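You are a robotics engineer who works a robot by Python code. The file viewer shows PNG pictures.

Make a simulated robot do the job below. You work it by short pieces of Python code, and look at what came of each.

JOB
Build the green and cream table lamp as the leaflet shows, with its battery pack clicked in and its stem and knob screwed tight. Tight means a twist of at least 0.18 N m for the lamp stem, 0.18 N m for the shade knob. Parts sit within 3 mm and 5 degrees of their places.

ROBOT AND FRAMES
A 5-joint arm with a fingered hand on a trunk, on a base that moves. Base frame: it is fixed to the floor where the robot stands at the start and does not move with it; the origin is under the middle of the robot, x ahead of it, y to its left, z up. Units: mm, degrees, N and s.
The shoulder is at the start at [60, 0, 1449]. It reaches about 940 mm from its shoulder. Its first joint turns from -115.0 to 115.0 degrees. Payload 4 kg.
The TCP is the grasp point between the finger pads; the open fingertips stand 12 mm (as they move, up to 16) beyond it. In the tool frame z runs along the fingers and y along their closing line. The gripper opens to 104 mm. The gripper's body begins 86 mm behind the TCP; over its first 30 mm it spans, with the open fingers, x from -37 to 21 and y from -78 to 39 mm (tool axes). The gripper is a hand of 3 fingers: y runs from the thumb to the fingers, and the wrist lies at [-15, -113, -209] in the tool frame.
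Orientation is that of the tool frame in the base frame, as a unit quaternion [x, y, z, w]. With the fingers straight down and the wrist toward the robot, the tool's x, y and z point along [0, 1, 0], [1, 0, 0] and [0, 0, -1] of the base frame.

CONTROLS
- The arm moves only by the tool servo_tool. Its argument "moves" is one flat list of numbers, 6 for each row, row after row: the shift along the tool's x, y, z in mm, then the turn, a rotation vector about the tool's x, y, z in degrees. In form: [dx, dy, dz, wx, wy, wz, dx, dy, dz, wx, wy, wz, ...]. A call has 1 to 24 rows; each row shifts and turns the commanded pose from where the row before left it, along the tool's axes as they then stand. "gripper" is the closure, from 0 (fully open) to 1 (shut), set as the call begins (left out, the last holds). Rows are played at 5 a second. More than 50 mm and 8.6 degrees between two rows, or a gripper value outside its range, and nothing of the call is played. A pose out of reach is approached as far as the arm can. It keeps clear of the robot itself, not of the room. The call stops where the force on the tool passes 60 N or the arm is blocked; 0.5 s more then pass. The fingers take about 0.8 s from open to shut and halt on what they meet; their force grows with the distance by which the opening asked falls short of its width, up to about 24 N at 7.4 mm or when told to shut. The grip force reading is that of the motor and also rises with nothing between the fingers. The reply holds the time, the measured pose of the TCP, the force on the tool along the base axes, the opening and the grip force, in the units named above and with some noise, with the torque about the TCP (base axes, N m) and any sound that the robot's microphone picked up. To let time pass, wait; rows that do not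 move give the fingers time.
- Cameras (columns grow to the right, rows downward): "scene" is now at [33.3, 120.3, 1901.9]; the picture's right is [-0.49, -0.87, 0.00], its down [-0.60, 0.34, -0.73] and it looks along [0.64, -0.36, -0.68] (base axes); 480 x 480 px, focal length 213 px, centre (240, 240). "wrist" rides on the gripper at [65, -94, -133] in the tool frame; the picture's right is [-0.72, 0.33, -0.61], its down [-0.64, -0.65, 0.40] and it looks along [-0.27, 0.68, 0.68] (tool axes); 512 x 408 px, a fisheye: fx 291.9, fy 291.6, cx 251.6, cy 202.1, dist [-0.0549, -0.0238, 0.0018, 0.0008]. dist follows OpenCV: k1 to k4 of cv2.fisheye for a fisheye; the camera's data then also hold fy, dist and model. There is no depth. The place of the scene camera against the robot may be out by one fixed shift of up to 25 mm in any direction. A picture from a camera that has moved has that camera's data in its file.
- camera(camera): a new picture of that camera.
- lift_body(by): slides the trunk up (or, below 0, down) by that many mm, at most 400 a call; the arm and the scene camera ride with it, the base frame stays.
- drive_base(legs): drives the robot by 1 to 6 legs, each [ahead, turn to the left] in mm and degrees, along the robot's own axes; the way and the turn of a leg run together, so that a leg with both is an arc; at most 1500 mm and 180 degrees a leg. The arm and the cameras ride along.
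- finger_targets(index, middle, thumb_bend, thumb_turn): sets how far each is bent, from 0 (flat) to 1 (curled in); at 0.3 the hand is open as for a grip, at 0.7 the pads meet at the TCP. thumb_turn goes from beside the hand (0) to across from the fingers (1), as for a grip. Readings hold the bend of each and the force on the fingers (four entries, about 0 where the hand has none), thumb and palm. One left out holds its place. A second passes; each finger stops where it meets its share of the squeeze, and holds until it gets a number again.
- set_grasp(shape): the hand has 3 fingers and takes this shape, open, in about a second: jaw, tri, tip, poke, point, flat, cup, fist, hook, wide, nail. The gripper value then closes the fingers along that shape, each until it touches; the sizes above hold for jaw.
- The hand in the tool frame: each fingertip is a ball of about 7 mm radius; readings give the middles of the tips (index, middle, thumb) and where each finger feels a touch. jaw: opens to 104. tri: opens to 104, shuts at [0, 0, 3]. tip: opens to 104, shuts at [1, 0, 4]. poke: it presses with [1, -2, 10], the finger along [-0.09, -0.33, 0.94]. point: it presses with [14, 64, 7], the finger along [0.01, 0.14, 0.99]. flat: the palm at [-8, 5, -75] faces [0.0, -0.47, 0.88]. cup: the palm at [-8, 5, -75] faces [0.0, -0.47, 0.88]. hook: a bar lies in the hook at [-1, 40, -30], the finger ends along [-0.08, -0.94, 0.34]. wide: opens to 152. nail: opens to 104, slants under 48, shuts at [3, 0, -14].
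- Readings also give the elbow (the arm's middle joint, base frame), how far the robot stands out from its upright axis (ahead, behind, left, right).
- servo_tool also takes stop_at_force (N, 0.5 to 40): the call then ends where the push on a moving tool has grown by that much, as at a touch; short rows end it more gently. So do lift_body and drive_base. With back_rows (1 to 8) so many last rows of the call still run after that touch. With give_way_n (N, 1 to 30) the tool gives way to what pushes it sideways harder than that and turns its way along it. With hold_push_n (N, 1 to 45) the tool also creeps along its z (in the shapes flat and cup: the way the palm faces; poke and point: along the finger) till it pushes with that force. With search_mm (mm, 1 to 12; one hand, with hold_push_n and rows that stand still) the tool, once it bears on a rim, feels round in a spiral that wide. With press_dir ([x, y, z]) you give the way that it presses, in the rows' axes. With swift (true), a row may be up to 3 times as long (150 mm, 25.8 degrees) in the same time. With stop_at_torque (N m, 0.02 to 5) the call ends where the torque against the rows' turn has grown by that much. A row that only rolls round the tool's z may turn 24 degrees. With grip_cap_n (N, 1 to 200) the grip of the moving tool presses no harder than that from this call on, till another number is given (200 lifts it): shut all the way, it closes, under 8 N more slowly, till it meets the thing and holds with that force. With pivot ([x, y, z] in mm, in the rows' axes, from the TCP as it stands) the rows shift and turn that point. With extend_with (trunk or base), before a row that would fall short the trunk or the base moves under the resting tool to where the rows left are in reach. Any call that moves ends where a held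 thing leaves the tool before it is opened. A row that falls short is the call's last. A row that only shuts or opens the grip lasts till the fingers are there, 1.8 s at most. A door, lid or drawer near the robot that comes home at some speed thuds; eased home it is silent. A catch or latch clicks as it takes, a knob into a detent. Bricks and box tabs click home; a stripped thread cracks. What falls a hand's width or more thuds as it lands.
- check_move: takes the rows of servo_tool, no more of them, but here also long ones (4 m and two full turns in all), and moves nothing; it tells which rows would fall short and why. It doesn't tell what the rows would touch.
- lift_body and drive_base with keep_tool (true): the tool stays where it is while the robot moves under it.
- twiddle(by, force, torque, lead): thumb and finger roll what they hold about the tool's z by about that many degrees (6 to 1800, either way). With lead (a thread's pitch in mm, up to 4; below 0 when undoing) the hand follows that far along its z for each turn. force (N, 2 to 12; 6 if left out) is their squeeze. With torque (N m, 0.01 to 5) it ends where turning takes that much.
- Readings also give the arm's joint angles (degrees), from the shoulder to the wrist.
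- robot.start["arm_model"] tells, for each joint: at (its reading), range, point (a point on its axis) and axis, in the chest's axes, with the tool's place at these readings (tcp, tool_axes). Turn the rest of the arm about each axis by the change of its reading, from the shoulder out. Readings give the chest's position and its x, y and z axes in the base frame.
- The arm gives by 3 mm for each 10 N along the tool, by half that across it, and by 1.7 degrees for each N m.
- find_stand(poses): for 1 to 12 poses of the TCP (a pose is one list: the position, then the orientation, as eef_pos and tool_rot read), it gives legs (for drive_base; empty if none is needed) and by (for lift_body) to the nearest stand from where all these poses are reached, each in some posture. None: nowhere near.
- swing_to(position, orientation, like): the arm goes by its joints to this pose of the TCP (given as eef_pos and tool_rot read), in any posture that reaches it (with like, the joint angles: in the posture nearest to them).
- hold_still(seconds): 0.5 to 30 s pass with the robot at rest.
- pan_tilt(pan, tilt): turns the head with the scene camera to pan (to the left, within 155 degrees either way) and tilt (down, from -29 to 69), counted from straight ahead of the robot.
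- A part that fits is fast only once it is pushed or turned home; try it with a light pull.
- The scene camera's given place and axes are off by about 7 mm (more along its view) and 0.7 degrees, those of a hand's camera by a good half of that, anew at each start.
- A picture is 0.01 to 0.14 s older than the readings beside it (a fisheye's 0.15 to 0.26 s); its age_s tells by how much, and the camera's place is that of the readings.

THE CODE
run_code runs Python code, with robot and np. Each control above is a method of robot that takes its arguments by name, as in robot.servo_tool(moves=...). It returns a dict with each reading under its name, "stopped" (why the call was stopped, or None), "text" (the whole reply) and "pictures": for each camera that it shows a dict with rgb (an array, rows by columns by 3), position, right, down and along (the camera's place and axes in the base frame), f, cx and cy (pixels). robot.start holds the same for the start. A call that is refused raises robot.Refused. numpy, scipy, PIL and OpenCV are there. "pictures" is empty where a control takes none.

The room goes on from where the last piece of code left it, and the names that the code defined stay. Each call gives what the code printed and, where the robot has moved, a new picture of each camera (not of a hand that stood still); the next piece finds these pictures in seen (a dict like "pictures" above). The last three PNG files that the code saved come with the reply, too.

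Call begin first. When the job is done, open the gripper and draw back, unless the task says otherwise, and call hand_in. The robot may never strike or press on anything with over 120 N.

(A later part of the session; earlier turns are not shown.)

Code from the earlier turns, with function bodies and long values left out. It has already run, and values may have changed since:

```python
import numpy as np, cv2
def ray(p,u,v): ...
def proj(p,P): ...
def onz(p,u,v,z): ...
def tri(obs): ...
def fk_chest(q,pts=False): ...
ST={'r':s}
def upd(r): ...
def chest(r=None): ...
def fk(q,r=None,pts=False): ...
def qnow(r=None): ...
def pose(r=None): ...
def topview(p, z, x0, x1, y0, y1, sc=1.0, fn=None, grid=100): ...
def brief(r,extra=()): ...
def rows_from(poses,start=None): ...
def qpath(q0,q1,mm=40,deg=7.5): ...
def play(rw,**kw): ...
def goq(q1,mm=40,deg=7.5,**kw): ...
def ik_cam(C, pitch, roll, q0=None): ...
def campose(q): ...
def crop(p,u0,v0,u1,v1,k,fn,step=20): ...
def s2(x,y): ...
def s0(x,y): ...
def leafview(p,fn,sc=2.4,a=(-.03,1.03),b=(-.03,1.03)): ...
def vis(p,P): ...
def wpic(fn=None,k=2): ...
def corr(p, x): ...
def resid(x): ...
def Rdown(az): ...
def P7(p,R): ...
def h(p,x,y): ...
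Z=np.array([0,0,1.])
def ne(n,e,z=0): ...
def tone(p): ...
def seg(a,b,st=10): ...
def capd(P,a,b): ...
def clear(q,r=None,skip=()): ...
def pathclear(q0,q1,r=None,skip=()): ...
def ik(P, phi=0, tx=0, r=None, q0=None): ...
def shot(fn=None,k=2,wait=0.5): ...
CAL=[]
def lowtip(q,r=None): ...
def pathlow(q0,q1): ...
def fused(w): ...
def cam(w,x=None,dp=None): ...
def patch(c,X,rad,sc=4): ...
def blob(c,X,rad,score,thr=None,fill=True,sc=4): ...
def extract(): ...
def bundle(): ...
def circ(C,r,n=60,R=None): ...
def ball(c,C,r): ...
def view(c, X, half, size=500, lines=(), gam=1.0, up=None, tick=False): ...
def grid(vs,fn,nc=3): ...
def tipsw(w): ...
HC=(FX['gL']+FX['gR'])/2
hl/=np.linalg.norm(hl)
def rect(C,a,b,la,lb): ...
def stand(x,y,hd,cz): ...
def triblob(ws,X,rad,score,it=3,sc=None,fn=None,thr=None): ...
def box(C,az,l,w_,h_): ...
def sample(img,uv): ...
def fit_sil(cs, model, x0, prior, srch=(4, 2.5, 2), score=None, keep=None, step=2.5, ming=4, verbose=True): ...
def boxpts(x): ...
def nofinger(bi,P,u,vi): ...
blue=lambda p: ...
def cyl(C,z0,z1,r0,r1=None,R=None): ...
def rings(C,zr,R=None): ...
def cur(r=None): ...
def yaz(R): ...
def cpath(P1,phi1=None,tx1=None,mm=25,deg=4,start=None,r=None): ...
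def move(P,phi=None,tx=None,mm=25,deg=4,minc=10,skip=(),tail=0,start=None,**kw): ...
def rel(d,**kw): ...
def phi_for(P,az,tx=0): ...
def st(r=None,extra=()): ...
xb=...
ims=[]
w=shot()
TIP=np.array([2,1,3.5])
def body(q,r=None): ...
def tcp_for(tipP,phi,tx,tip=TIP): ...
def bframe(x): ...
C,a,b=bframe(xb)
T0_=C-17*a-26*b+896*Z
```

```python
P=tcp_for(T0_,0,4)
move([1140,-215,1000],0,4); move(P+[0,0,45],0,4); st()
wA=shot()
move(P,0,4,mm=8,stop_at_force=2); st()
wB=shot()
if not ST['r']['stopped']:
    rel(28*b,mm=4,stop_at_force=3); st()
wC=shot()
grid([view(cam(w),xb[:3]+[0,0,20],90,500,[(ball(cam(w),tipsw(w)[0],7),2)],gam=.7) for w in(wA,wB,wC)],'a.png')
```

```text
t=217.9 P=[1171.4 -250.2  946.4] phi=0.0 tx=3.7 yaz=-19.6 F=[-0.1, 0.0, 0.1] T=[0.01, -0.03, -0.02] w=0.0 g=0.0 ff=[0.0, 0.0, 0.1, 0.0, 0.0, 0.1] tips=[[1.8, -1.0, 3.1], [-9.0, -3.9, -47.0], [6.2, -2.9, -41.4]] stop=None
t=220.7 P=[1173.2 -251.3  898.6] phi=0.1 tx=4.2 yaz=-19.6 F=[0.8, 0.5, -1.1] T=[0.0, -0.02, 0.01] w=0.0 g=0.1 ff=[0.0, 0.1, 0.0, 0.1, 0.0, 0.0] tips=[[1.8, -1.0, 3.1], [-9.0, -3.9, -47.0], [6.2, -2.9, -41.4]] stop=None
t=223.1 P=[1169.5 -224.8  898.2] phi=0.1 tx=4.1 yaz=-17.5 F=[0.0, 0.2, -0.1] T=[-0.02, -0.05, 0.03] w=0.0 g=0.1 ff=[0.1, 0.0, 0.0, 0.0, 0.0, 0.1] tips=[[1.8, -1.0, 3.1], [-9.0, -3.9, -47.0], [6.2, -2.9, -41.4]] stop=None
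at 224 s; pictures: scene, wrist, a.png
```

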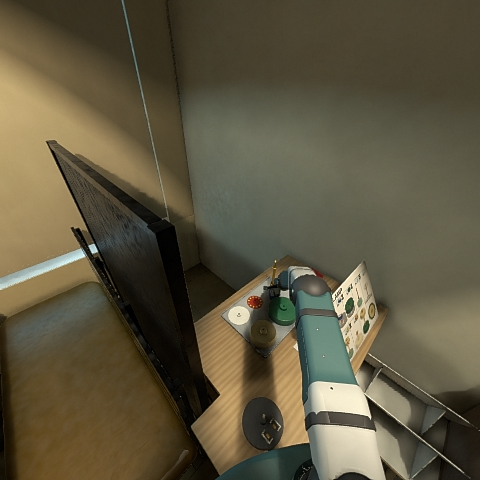

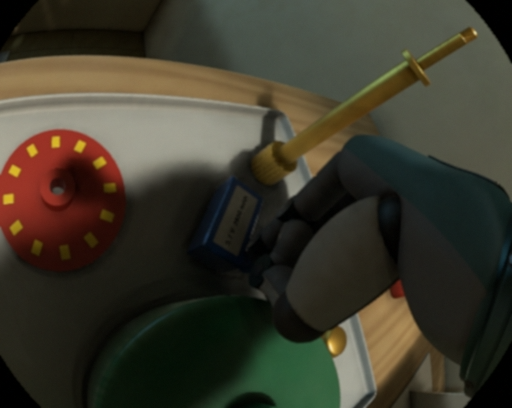

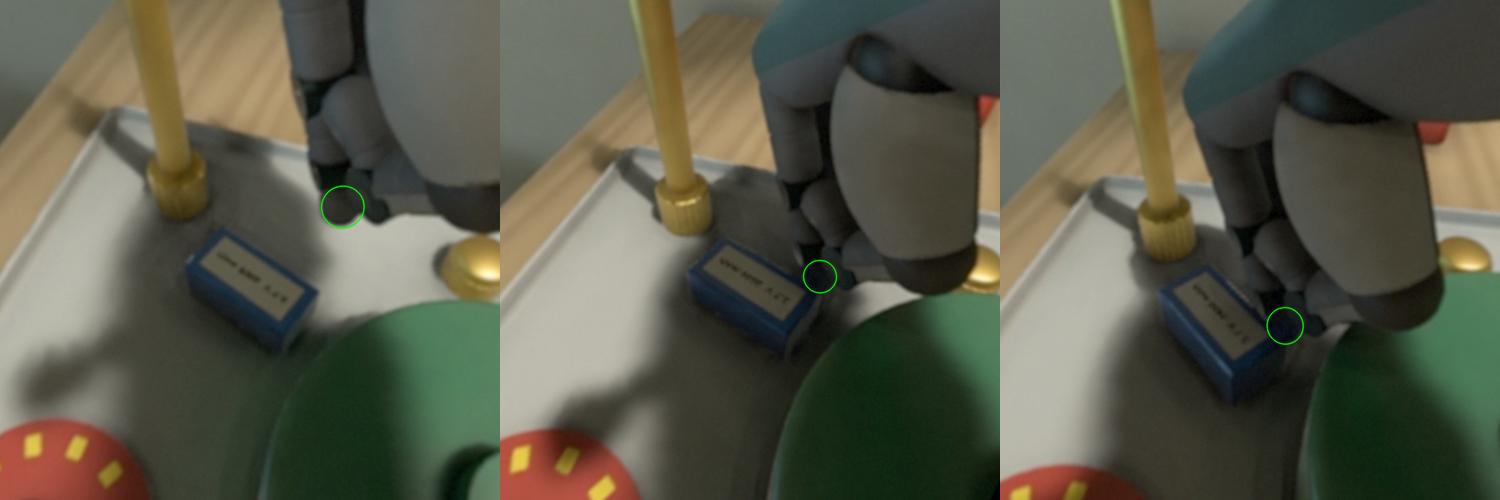

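```python
def fitbat(ws,x0,zfree=0.01,verbose=True):
    cs_=[cam(w) for w in ws]; best=None
    # coarse search on blueness inside the silhouette
    c=cs_[-1]; im=c['rgb'].astype(float); bl=((im[...,2]-im[...,0])>np.maximum(6,0.25*im[...,2])).astype(np.uint8)
    x=np.array(x0,float)
    return fit_sil(cs_,boxpts,x,[8,8,zfree,12,0,0,0],srch=(9,6,4,2.5),score=lambda p:150*(p[...,2]-p[...,0])/(p.sum(-1)/3+15),verbose=verbose)
xb=np.array([*xb[:2],903.5,*xb[3:]])
x1=fitbat([wB],xb); x2=fitbat([wC],x1+[-3,14,0,-18,0,0,0])
grid([view(cam(w),x[:3],60,600,box(x[:3],*x[3:])+[(ball(cam(w),tipsw(w)[0],7),2)],gam=.6) for w,x in((wB,x1),(wC,x2))],'a.png',2)
```

```text
fit [1186.6  -222.44  903.5    11.5    50.     24.     19.  ] sd [0.07 0.05 0.01 0.18 0.   0.   0.  ] n 96 med 0.31
fit [1187.36 -207.11  903.5    -1.88   50.     24.     19.  ] sd [0.15 0.1  0.01 0.3  0.   0.   0.  ] n 65 med 0.57
at 224 s; pictures: a.png
```

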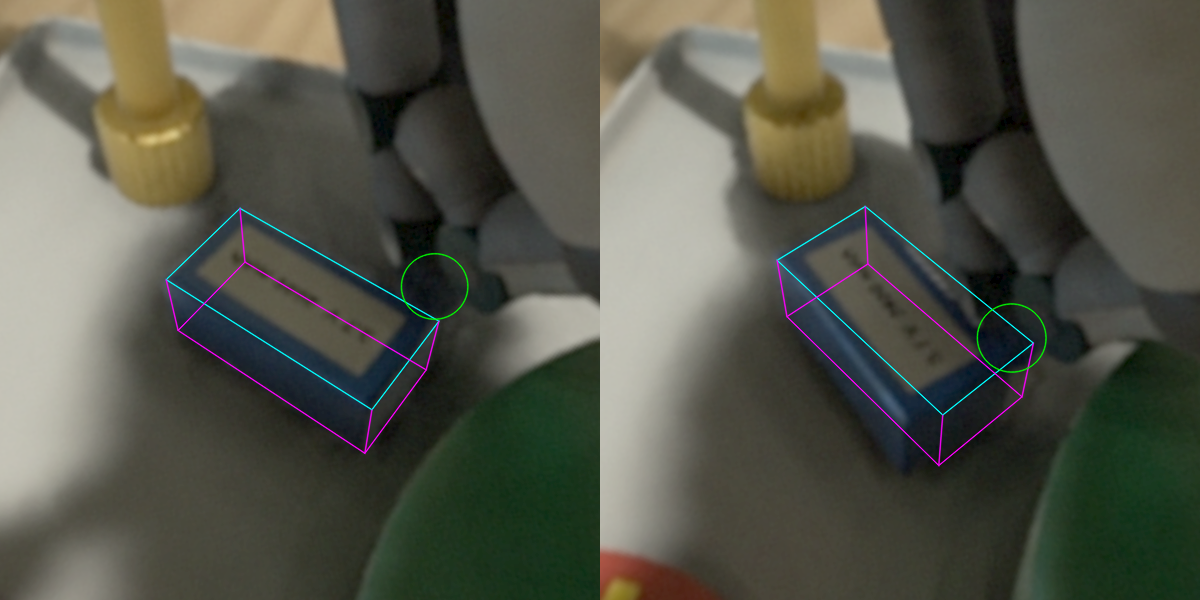

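```python
LAB=(38.5,16)
def labpts(x):
    C,a,b=bframe(x); return [rect(C+x[2]*Z,a,b,x[4],x[5])[:4]]
nblue=lambda p:150*(p[...,2]-p[...,0])/(p.sum(-1)/3+15)
def findbat(w,X0,az0,z=903.5,rng=25,arng=50,verbose=True):
    c=cam(w); im,P=patch(c,[X0[0],X0[1],z],rng+32,2); B=np.clip(nblue(im.astype(float)),-10,50).astype(np.float32)
    g=(np.arange(120)+.5)/2-30; GX,GY=np.meshgrid(-g,-g,indexing='ij'); best=(-1e9,)
    for az in np.arange(az0-arng,az0+arng+.1,2):
        u=GX*np.cos(np.radians(az))+GY*np.sin(np.radians(az)); v=-GX*np.sin(np.radians(az))+GY*np.cos(np.radians(az))
        lab=(abs(u)<18.5)&(abs(v)<7.3); rim=(abs(u)<24.5)&(abs(v)<11.5)&~((abs(u)<20)&(abs(v)<8.7))
        T=(rim/rim.sum()-lab/lab.sum()).astype(np.float32); M=cv2.matchTemplate(B,T,cv2.TM_CCORR); i,j=np.unravel_index(M.argmax(),M.shape)
        if M.max()>best[0]: best=(M.max(),P[i+60,j+60],az)
    x=fit_sil([c],labpts,[*best[1],best[2],*LAB],[3,3,0,5,2,2],srch=(2.5,2),score=lambda p:-nblue(p),verbose=verbose)
    return np.array([*x[:4],50,24,19.])
x1=findbat(wB,xb,10); x2=findbat(wC,x1,0)
def showbat(ws,xs_,fn='a.png'): grid([view(cam(w),x[:3],70,600,box(x[:3],*x[3:])+[(ball(cam(w),t,7),2) for t in tipsw(w)],gam=.6) for w,x in zip(ws,xs_)],fn,len(ws))
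def tipw(w): p,R=cam(w)['fp']; return p+R@TIP
C,a,b=bframe(x2); print('tip in battery frame',(tipw(wC)-C)@a,(tipw(wC)-C)@b)
showbat([wB,wC],[x1,x2])
```

```text
fit [1186.22 -223.35  903.5    11.16   38.67   17.41] sd [0.95 0.19 0.   0.19 1.93 0.06] n 66 med 0.09
fit [1187.06 -204.54  903.5   -10.54   38.59   17.15] sd [0.94 0.18 0.   0.17 1.91 0.07] n 60 med 0.1
tip in battery frame -12.380459720443218 -20.021332187437356
at 224 s; pictures: a.png
```

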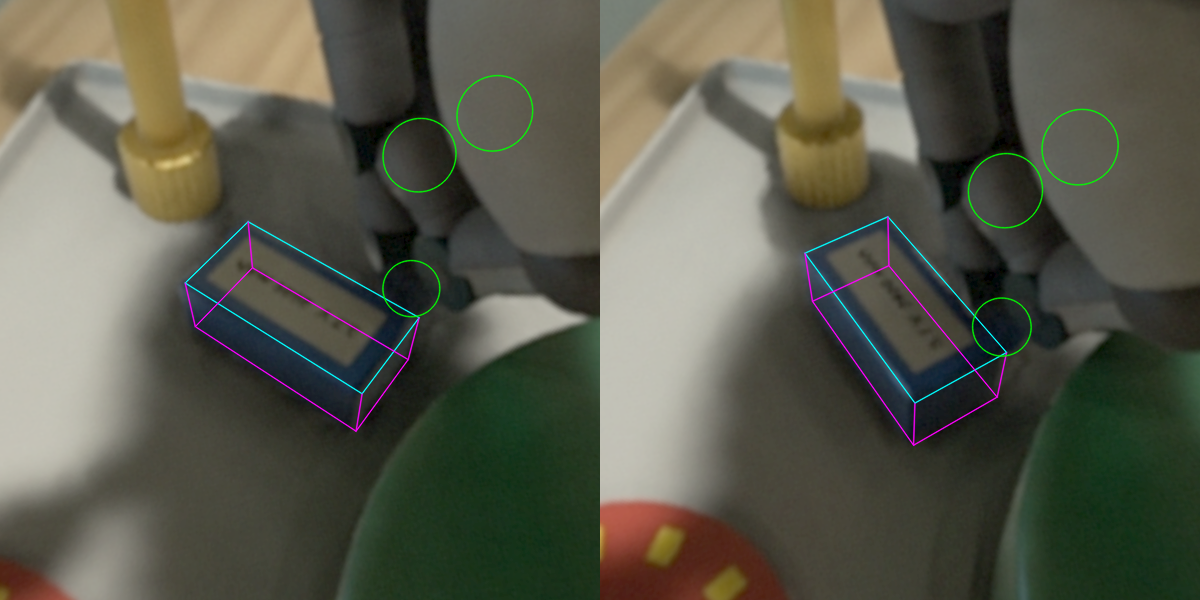

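```python
xb=x2; C,a,b=bframe(xb)
rel(-4*b,mm=5)
T1=C-3*a-23*b+895*Z
move(tcp_for(T1,0,0),0,0,mm=5); st()
d=np.array([np.cos(np.radians(97)),np.sin(np.radians(97)),0])
ws=[];xs_=[]
for k in(20,16):
    rel(d*k,mm=4,stop_at_force=3); w=shot(); xb=findbat(w,xb[:3]+d*k*.8,xb[3]-8); ws.append(w); xs_.append(xb)
    C,a,b=bframe(xb); print('tip',(tipw(w)-C)@a,(tipw(w)-C)@b)
showbat(ws,xs_)
```

```text
t=225.2 P=[1178.1 -226.6  898.9] phi=0.2 tx=0.2 yaz=-18.1 F=[-0.7, -0.1, 0.2] T=[-0.01, -0.01, 0.02] w=0.0 g=0.1 ff=[0.0, 0.0, 0.1, 0.0, 0.0, 0.0] tips=[[1.8, -1.0, 3.1], [-9.0, -3.9, -47.0], [6.2, -2.9, -41.4]] stop=None
fit [1188.99 -188.5   903.5   -21.48   38.61   17.24] sd [0.89 0.35 0.   0.16 1.91 0.06] n 56 med 0.07
tip -4.031320713899441 -20.070651854204524
fit [1191.05 -175.97  903.5   -31.75   38.54   17.19] sd [0.81 0.5  0.   0.18 1.9  0.07] n 54 med 0.08
tip -4.287140929182387 -20.471067681595155
at 229 s; pictures: scene, wrist, a.png
```

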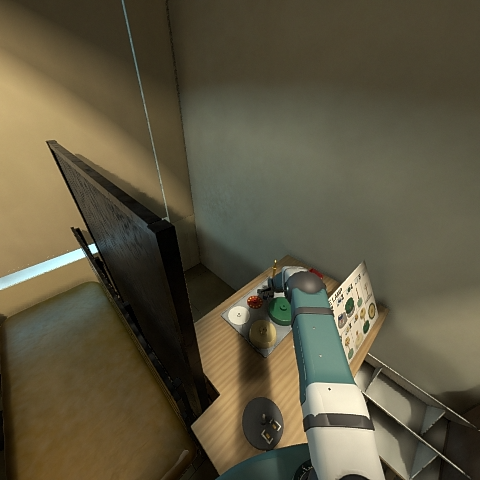

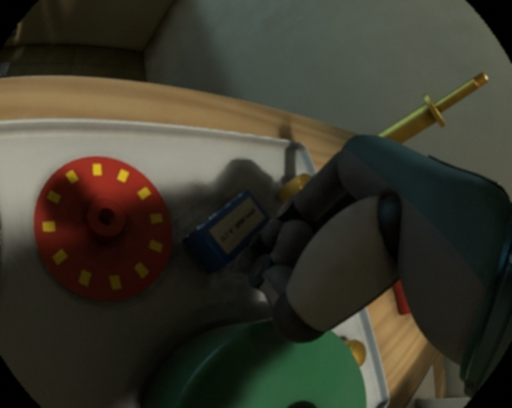

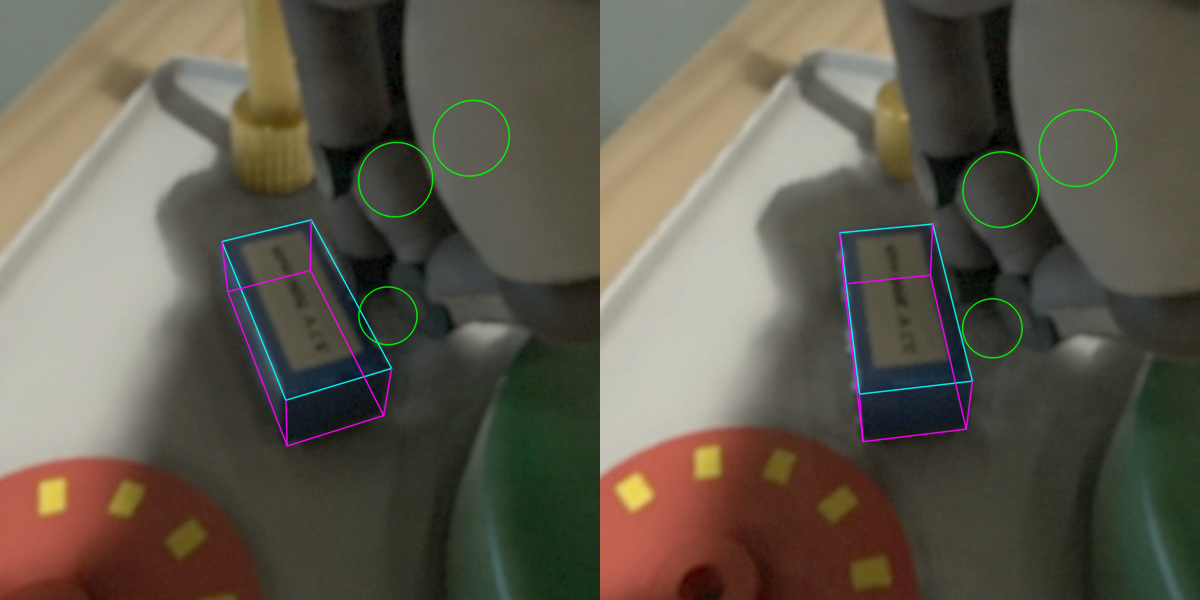

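```python
C,a,b=bframe(xb)
rel(-4*b,mm=5); rel([0,0,40],mm=10); move([1130,-160,1000],0,0)
robot.set_grasp(shape='tri'); robot.servo_tool(moves=[0]*6,gripper=0.4); ST['open']=38
w=shot(); xb=findbat(w,xb,xb[3],rng=10,arng=10)
G=np.array([xb[0],xb[1],898.]); ph=phi_for(G,xb[3]); print(ph)
TT=np.array([-0.3,-0.3,3.5]); P=tcp_for(G,ph,0,TT)
for dz in (0,20,45): print(clear(ik(P+[0,0,dz],ph)[0]),clear(ik(P+[0,0,dz],ph)[0],skip=('stem',)))
move(P+[-20,5,70],ph,0); move(P+[0,0,25],ph,0,mm=12); w=shot(); st()
xb=findbat(w,xb,xb[3],rng=10,arng=10)
showbat([w],[xb])
```

```text
fit [1192.   -176.51  903.5   -32.15   41.39   17.67] sd [0.11 0.08 0.   0.35 0.23 0.13] n 43 med 0.09
14.000561734570999
(19.0, 'stem', 'f') (48.9, 'leaflet', 'fore')
(19.0, 'stem', 'f') (58.2, 'leaflet', 'fore')
(19.1, 'stem', 'f') (70.5, 'leaflet', 'fore')
t=238.5 P=[1190.1 -178.3  925.5] phi=14.1 tx=-0.3 yaz=-32.3 F=[-0.19, 0.26, 0.29] T=[0.02, 0.0, -0.01] w=62.0 g=0.2 ff=[0.0, 0.0, 0.1, 0.0, 0.0, 0.0] tips=[[9.1, 38.3, 4.2], [-9.2, 37.7, 4.6], [0.0, -38.7, 3.0]] stop=None
fit [1191.19 -174.98  903.5   -31.68   38.68   17.57] sd [0.82 0.51 0.   0.2  1.93 0.07] n 53 med 0.08
at 238 s; pictures: scene, wrist, a.png
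```

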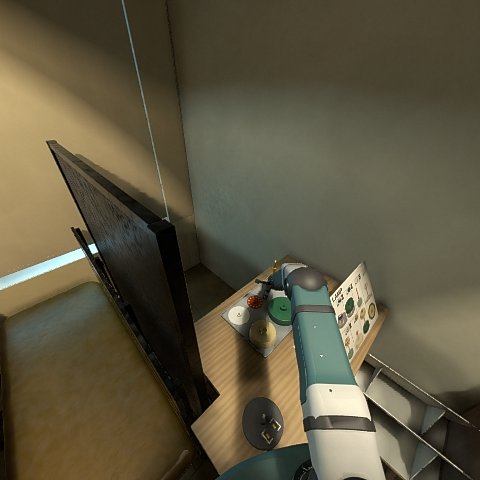

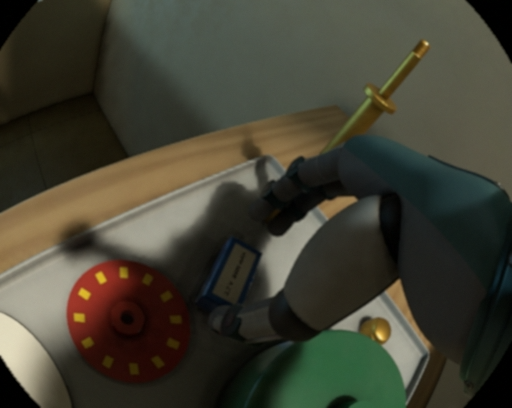

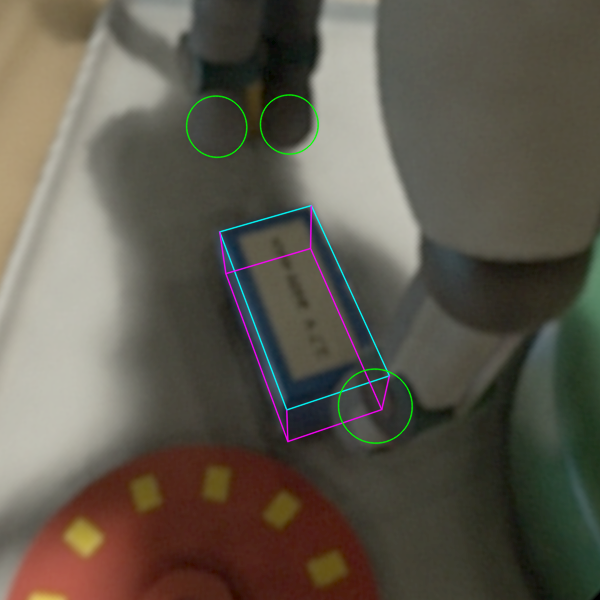

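```python
p,R=cam(w)['fp']; G=np.array([xb[0],xb[1],898.]); d=G-(p+R@TT); print(d)
rel([d[0],d[1],0]); rel([0,0,d[2]],mm=7,stop_at_force=2); 
wA=shot(); st(); xA=findbat(wA,xb,xb[3],rng=8,arng=6)
p,R=cam(wA)['fp']; C,a,b=bframe(xA); print('tips in battery frame',[np.round([(t-C)@a,(t-C)@b,t[2]],1) for t in tipsw(wA)])
showbat([wA],[xA])
```

```text
[  0.525   2.444 -24.05 ]
t=240.8 P=[1192.5 -175.9  902.5] phi=14.1 tx=-0.2 yaz=-32.2 F=[0.21, 0.09, -0.26] T=[0.01, -0.01, -0.01] w=62.0 g=0.1 ff=[0.0, 0.1, 0.1, 0.0, 0.0, 0.0] tips=[[9.1, 38.3, 4.2], [-9.2, 37.7, 4.6], [0.0, -38.7, 3.0]] stop=None
fit [1190.76 -175.63  903.5   -31.61   38.69   17.43] sd [0.83 0.51 0.   0.16 1.93 0.06] n 59 med 0.07
tips in battery frame [array([ 40.2,  10. , 900.3]), array([ 39.4,  -7.6, 895.5]), array([-36.9,   1.7, 899.1])]
at 241 s; pictures: scene, wrist, a.png
```

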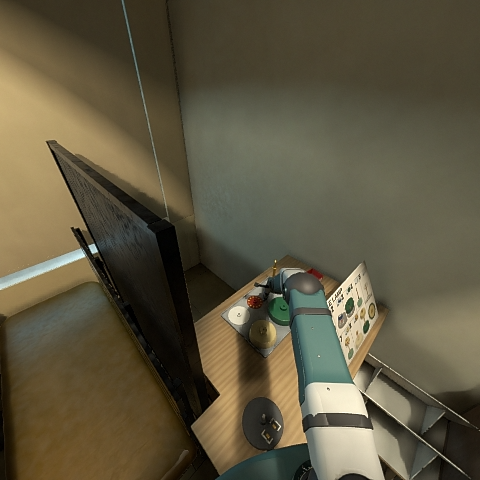

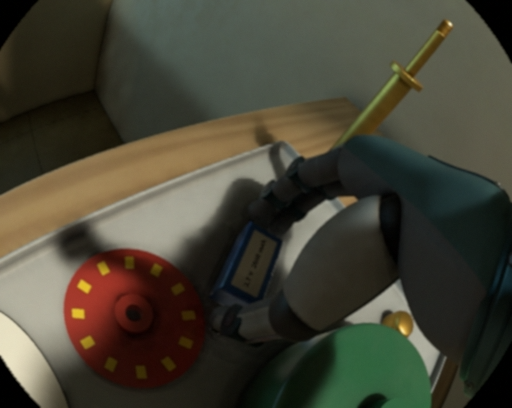

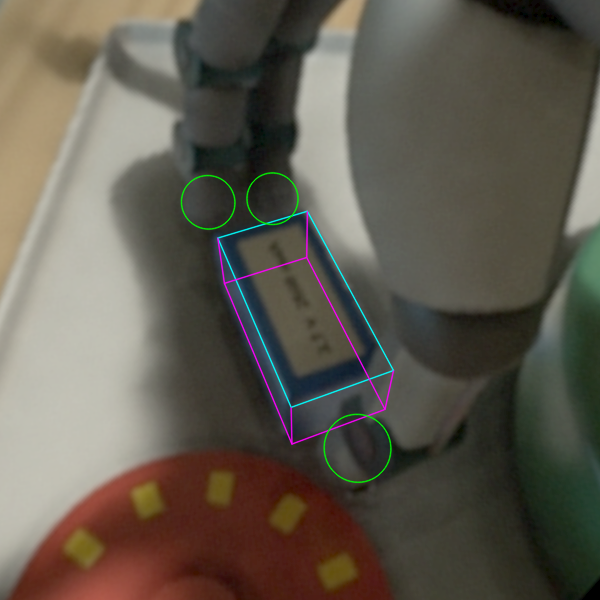

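```python
rel(-1.4*a-1.3*b-1*Z,tail=1)
ws=[];xs_=[]
for g in(0.48,0.53,0.58):
    r=robot.servo_tool(moves=[0]*12,gripper=g,grip_cap_n=3); w=shot(); st(); print(r['text'].split('fingertips')[1][:200].replace('\n',' | '))
    x=findbat(w,xA,xA[3],rng=12,arng=20); ws.append(w); xs_.append(x)
showbat(ws,xs_)
```

```text
t=242.9 P=[1190.9 -175.8  900.5] phi=14.2 tx=-0.2 yaz=-32.3 F=[0.05, 0.13, 0.01] T=[0.03, -0.03, -0.02] w=53.9 g=0.0 ff=[0.0, 0.0, 0.1, 0.1, 0.1, 0.0] tips=[[8.5, 34.1, 3.5], [-9.1, 35.1, 3.4], [0.7, -34.5, 3.7]] stop=None
: [[8.5, 34.1, 3.5], [-9.0, 34.7, 4.2], [0.0, -33.9, 2.7]] | joint angles: [11.7, 75.1, 0.0, 65.7, 0.0, -0.3, 22.6] | elbow: [816.9, -107.4, 1349.8] | joints allow a turn about the tool's z of: [0.0, 0.0] | t
fit [1192.99 -175.49  903.5   -31.73   41.67   17.36] sd [0.05 0.04 0.   0.15 0.11 0.06] n 72 med 0.07
t=244.5 P=[1190.9 -175.8  900.5] phi=14.2 tx=-0.2 yaz=-32.3 F=[0.34, 0.03, 0.15] T=[-0.02, 0.01, 0.0] w=49.6 g=0.0 ff=[0.0, 0.2, 0.1, 0.1, 0.1, 0.0] tips=[[8.7, 31.6, 4.1], [-9.5, 31.7, 4.7], [0.1, -32.8, 3.8]] stop=None
: [[8.7, 31.6, 4.1], [-9.5, 31.7, 4.7], [0.1, -32.8, 3.8]] | joint angles: [11.7, 75.1, 0.0, 65.7, 0.0, -0.2, 22.6] | elbow: [816.9, -107.4, 1349.8] | joints allow a turn about the tool's z of: [0.0, 0.0] | t
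fit [1190.71 -174.39  903.5   -31.33   38.7    17.37] sd [0.83 0.51 0.   0.16 1.94 0.06] n 58 med 0.08
t=245.9 P=[1190.9 -175.8  900.4] phi=14.2 tx=-0.2 yaz=-32.3 F=[0.02, 0.16, -0.05] T=[0.01, -0.03, -0.01] w=46.9 g=3.0 ff=[1.4, 1.6, 0.1, 0.0, 2.9, 0.0] tips=[[9.0, 29.9, 4.7], [-8.9, 30.1, 3.8], [-0.3, -32.4, 3.0]] stop=None
    touch : [[9.1, 23.8, 4.3], [-8.8, 24.6, 4.3], [0.2, -25.1, 3.0]]
: [[9.0, 29.9, 4.7], [-9.1, 30.7, 4.4], [-0.3, -32.4, 3.0]] | touch: [[9.7, 25.3, 4.2], [-8.6, 24.4, 3.3], [-0.3, -25.1, 2.6]] | joint angles: [11.7, 75.1, 0.0, 65.7, 0.0, -0.2, 22.6] | elbow: [811.7, -108.
fit [1191.7  -175.02  903.5   -31.27   41.61   17.44] sd [0.05 0.04 0.   0.15 0.11 0.06] n 72 med 0.09
at 246 s; pictures: scene, wrist, a.png
```

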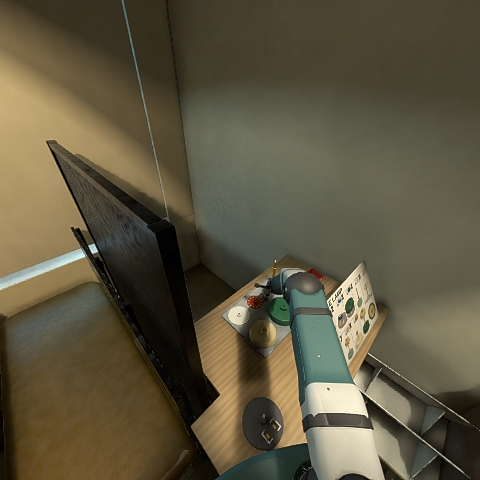

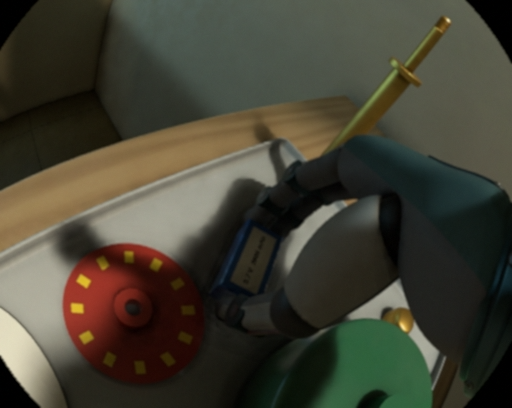

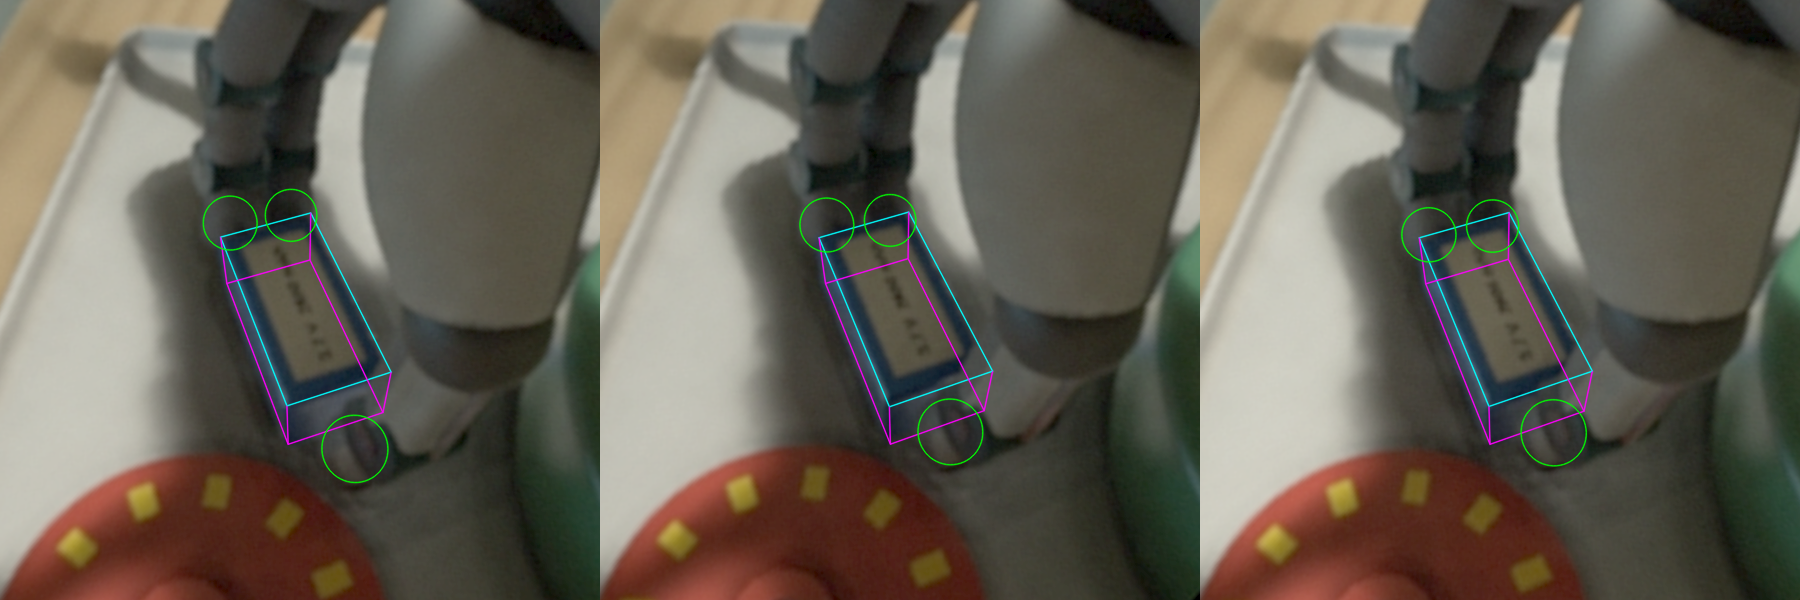

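```python
LAB=(41.6,17.4)
wG=w; xG=findbat(w,x,x[3],rng=6,arng=4)
r=robot.servo_tool(moves=[0]*12,gripper=0.58,grip_cap_n=5); st(r)
rel([0,0,15],mm=5); w=shot(wait=1); st()
def carried(w0,x0,w1):
    p0,R0_=cam(w0)['fp']; p1,R1=cam(w1)['fp']; Rr=R1@R0_.T; a=Rr@bframe(x0)[1]
    return np.r_[p1+Rr@(x0[:3]-p0),np.degrees(np.arctan2(a[1],a[0])),x0[4:]]
xe=carried(wG,xG,w); print(xe); x=findbat(w,xe,xe[3],z=xe[2],rng=6,arng=6)
showbat([w],[xe])
```

```text
fit [1191.71 -175.01  903.5   -31.25   41.61   17.44] sd [0.05 0.04 0.   0.15 0.11 0.06] n 72 med 0.08
t=246.7 P=[1190.9 -175.8  900.4] phi=14.2 tx=-0.2 yaz=-32.3 F=[-0.05, -0.11, 0.0] T=[-0.02, 0.0, -0.03] w=46.1 g=4.8 ff=[2.6, 2.1, 0.1, 0.0, 4.8, 0.0] tips=[[9.0, 29.9, 4.7], [-8.9, 30.1, 3.8], [0.6, -30.4, 3.1]] stop=None
    touch : [[9.5, 25.0, 3.8], [-8.8, 25.2, 3.8], [0.3, -24.9, 3.0]]
t=248.7 P=[1190.3 -175.5  915.7] phi=14.1 tx=-0.2 yaz=-32.2 F=[-0.07, 0.1, -0.42] T=[-0.05, -0.01, 0.02] w=46.0 g=5.0 ff=[2.7, 2.1, 0.0, 0.1, 4.9, 0.0] tips=[[9.0, 29.9, 4.7], [-9.0, 31.5, 4.4], [0.6, -30.4, 3.1]] stop=None
    touch : [[8.7, 25.7, 4.1], [-8.7, 25.5, 4.1], [-0.4, -25.2, 2.7]]
[1191.651 -174.97   918.773  -31.212   50.      24.      19.   ]
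fit [1191.77 -175.17  918.77  -31.09   41.55   17.16] sd [0.06 0.04 0.   0.15 0.14 0.06] n 72 med 0.09
at 249 s; pictures: scene, wrist, a.png
```

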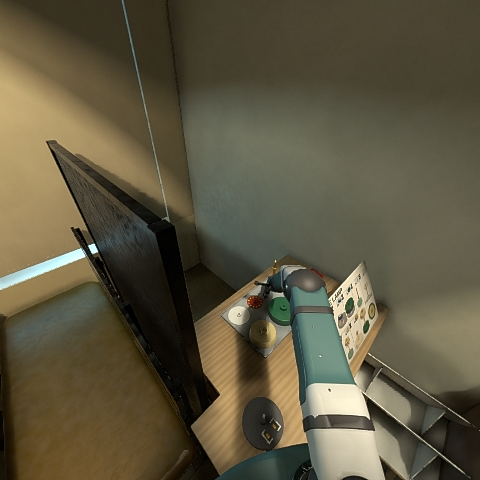

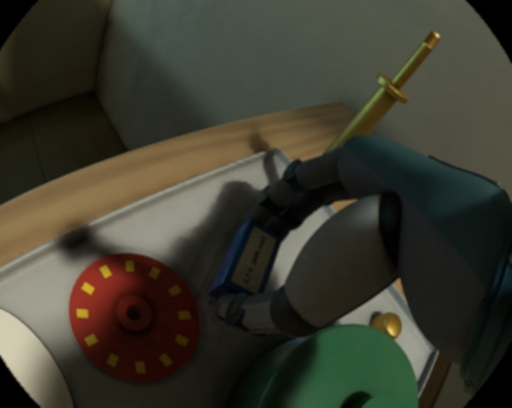

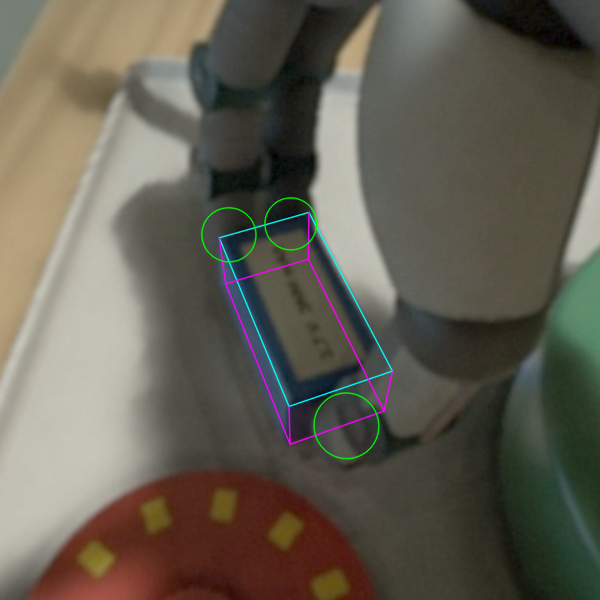

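```python
wH=w; xH=x
rel([-5,3,45],mm=10); move([1130,-150,1020],mm=15); move([950,-60,1040],mm=20); st()
r=brief(robot.drive_base(legs=[[-280,0]]),['robot x, y, heading'])
r=upd(robot.pan_tilt(pan=55,tilt=55)); S5=robot.camera(camera='scene')['pictures']['scene']
topview(S5,0,-500,1200,-300,1400,0.55,'a.png')
```

```text
t=254.7 P=[ 949.   -60.9 1039.3] phi=14.0 tx=-0.2 yaz=-25.6 F=[0.1, 0.4, -0.7] T=[0.01, 0.02, 0.01] w=45.4 g=5.1 ff=[2.0, 2.8, 0.0, 0.1, 4.9, 0.0] tips=[[7.9, 30.1, 4.0], [-8.7, 30.2, 3.9], [-0.8, -30.6, 2.5]] stop=None
    touch : [[7.6, 24.7, 3.8], [-9.1, 24.9, 3.5], [0.1, -24.9, 3.4]]
time=256.5; eef_pos=[661.4, -47.6, 1039.7]; wrist_force=[-0.1, 0.3, -0.6]; torque=[0.0, -0.05, 0.03]; width=45.7; grip_force=4.9; joint angles=[5.2, 31.2, 0.0, 134.1, 0.0, -24.7, 22.4]; robot x, y, heading=[141.4, -4.9, -2.7] | stopped: None
    touch [[8.3, 24.9, 3.7], [-9.1, 25.2, 4.7], [-0.2, -25.7, 3.7]]
at 258 s; pictures: scene, wrist, a.png
```

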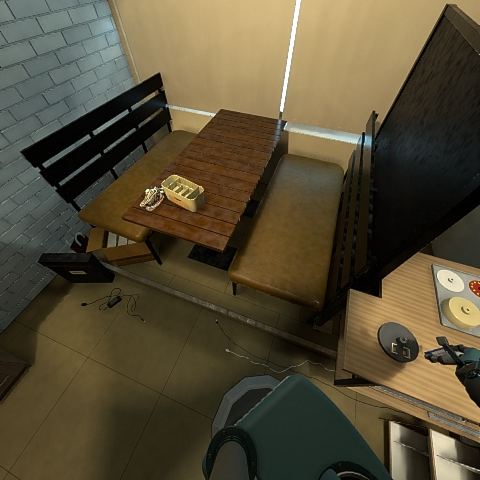

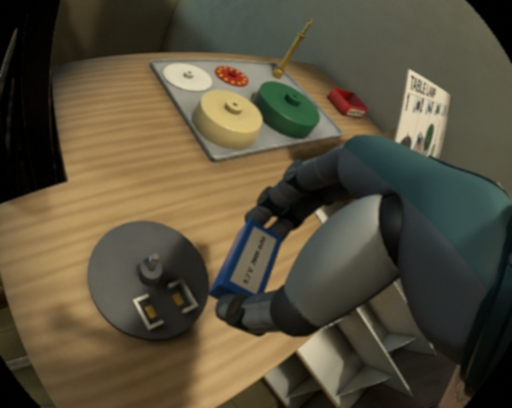

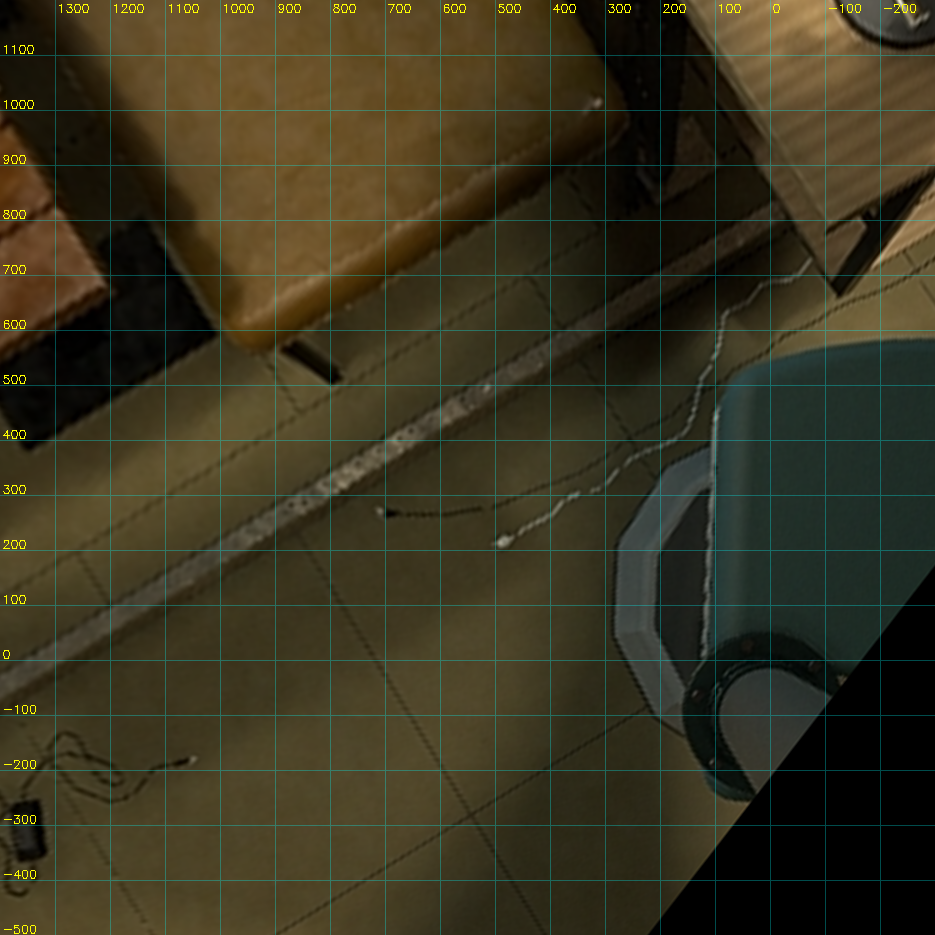

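```python
pH,RH=cam(wH)['fp']; BAT_T=RH.T@(xH[:3]-pH); BAT_A=RH.T@bframe(xH)[1]; BAT_U=RH.T@Z; print(BAT_T,BAT_A,BAT_U)
phB=np.degrees(np.arcsin(RH[2,0])); txB=-np.degrees(np.arcsin(RH[2,1])); print(phB,txB)
AZH=np.degrees(np.arctan2(hl[1],hl[0])); print(AZH)
for bx,by in((127,405),(127,420),(127,435)):
    r_=stand(bx,by,0,1250); q,er=ik(HC+[0,0,17],phB,txB,r=r_); a=fk(q,r_)[1]@BAT_A
    print(bx,by,tone(np.array([bx,by,0])).round(),q.round(1),er,np.degrees(np.arctan2(a[1],a[0])),clear(q,r_))
move([640,-50,1090],mm=15)
r=brief(robot.drive_base(legs=[[0,95]]),['robot x, y, heading'])
```

```text
[ 1.58   0.565 -2.901] [0.019 1.    0.008] [ 0.245  0.003 -0.97 ]
14.156230540871828 -0.19940629908433435
-58.32794272707719
127 405 [ 320. -279.    0.] [43.5 57.3 93.1 -9.8 22.6] 3.410605131648481e-12 -60.26627363663947 (168.9, 'partition', 'cam')
127 420 [ 328. -292.    0.] [44.5 58.3 90.6 -8.3 22.6] 2.8563817977556027e-12 -61.22111363819721 (167.3, 'partition', 'cam')
127 435 [ 336. -305.    0.] [45.4 59.4 88.  -6.8 22.6] 2.5011104298755527e-12 -62.14631516948271 (165.7, 'partition', 'cam')
time=263.8; eef_pos=[129.1, 491.9, 1088.9]; wrist_force=[0.0, 0.8, -0.3]; torque=[0.04, 0.05, -0.02]; width=45.9; grip_force=4.6; joint angles=[6.0, 19.6, 0.0, 139.6, 0.0, -18.7, 22.2]; robot x, y, heading=[147.0, -9.4, 93.4] | stopped: None
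    touch [[7.9, 24.8, 3.4], [-9.0, 25.1, 4.1], [0.1, -24.6, 3.3]]
at 264 s; pictures: scene, wrist
```

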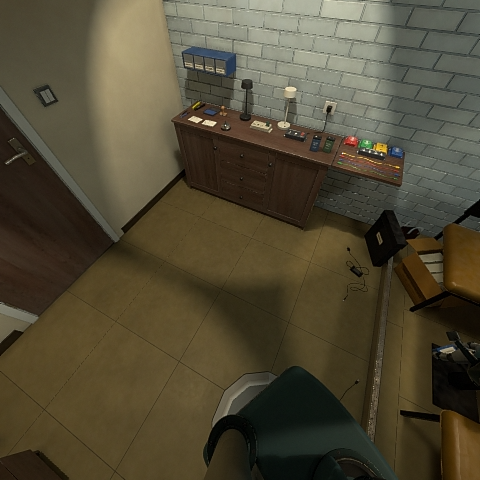

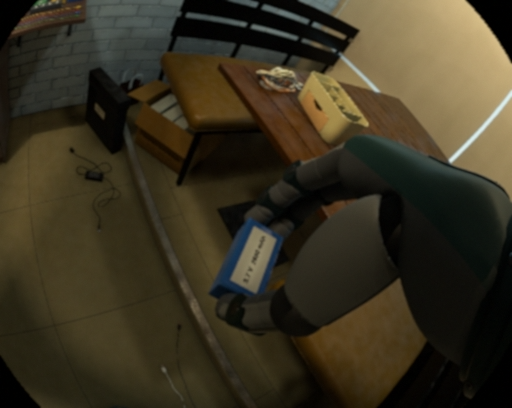

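```python
r=brief(robot.drive_base(legs=[[380,0]]),['robot x, y, heading'])
r=brief(robot.drive_base(legs=[[0,-100]]),['robot x, y, heading','chest position'])
upd(robot.pan_tilt(pan=-30,tilt=45))
q,er=ik(HC+[0,0,17],phB,txB); a=fk(q)[1]@BAT_A; print(q,er,np.degrees(np.arctan2(a[1],a[0])))
```

```text
time=266.9; eef_pos=[102.1, 874.0, 1090.5]; wrist_force=[-0.1, -1.2, -0.1]; torque=[-0.04, -0.01, -0.01]; width=45.9; grip_force=4.6; joint angles=[5.9, 19.6, 0.0, 139.6, 0.0, -18.7, 22.2]; robot x, y, heading=[122.2, 373.6, 93.6] | stopped: None
    touch [[7.7, 25.1, 3.5], [-9.0, 25.3, 4.0], [-0.7, -25.0, 2.6]]
time=271.3; eef_pos=[611.1, 301.1, 1089.8]; wrist_force=[0.6, 0.3, -0.7]; torque=[0.0, -0.01, -0.02]; width=45.4; grip_force=5.4; joint angles=[5.9, 19.7, 0.0, 139.6, 0.0, -18.8, 22.2]; robot x, y, heading=[119.8, 375.4, -6.4]; chest position=[117.6, 374.6, 1300.2] | stopped: None
    touch [[7.5, 25.3, 4.5], [-8.4, 25.2, 4.0], [0.3, -24.9, 3.0]]
[ 33.908  62.961  93.077 -15.478  22.65 ] 1.1368683772161603e-13 -57.18663213107306
at 273 s; pictures: scene, wrist
```

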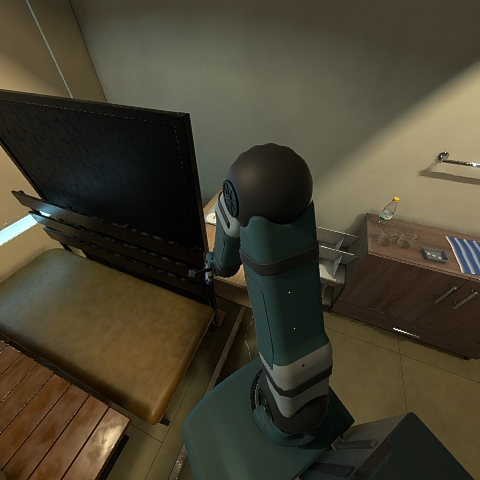

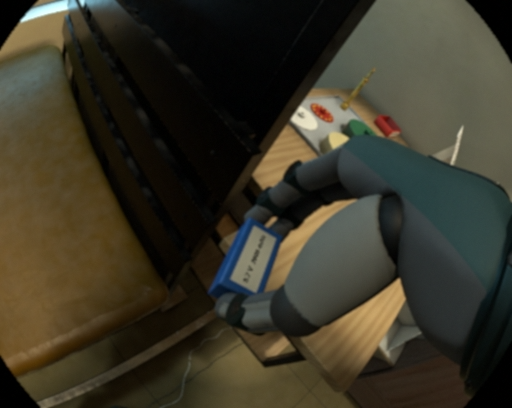

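```python
def bat_target(top,az=AZH):
    f=phB
    for _ in range(4):
        P=tcp_for(top,f,txB,BAT_T); a=fk(ik(P,f,txB)[0])[1]@BAT_A
        f+= (np.degrees(np.arctan2(a[1],a[0]))-az)/1.27
    return P,f
PZ=895.3
P,f=bat_target(np.array([HC[0],HC[1],PZ+19+35])); print(P,f)
move([620,60,1020],f,txB,mm=20); move(P+[0,0,40],f,txB,mm=15); move(P,f,txB,mm=10); w=shot(); st()
xe=carried(wH,xH,w); x=findbat(w,xe,xe[3],z=xe[2],rng=6,arng=6); print(xe)
def holder_lines(H,az=AZH,zt=7.5):
    a=np.array([np.cos(np.radians(az)),np.sin(np.radians(az)),0]); b=np.cross(Z,a); Hh=np.array([H[0],H[1],PZ+zt])
    return [(rect(Hh,a,b,57,32),3),(rect(Hh,a,b,51,25.5),4)]
grid([view(cam(w),HC+[0,0,25],60,900,box(x[:3],*x[3:])+holder_lines(HC),gam=.7),view(cam(CAL[4]),HC+[0,0,5],40,900,holder_lines(HC),gam=.7)],'a.png',2)
```

```text
[670.71  -17.405 946.086] 15.057129576817626
t=279.9 P=[672.  -19.4 948.6] phi=15.1 tx=-0.2 yaz=-59.6 F=[0.01, 0.02, -0.46] T=[-0.01, 0.0, 0.04] w=45.4 g=4.9 ff=[2.0, 2.3, 0.1, 0.1, 4.2, 0.0] tips=[[7.9, 30.1, 4.0], [-8.7, 30.2, 3.9], [-0.2, -31.4, 2.3]] stop=None
    touch : [[7.9, 25.3, 4.2], [-9.3, 24.7, 4.3], [0.4, -25.1, 2.5]]
fit [673.06 -18.44 951.08 -59.03  41.56  17.39] sd [0.04 0.05 0.   0.13 0.11 0.05] n 72 med 0.04
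[672.399 -18.327 951.084 -58.46   50.     24.     19.   ]
at 280 s; pictures: scene, wrist, a.png
```

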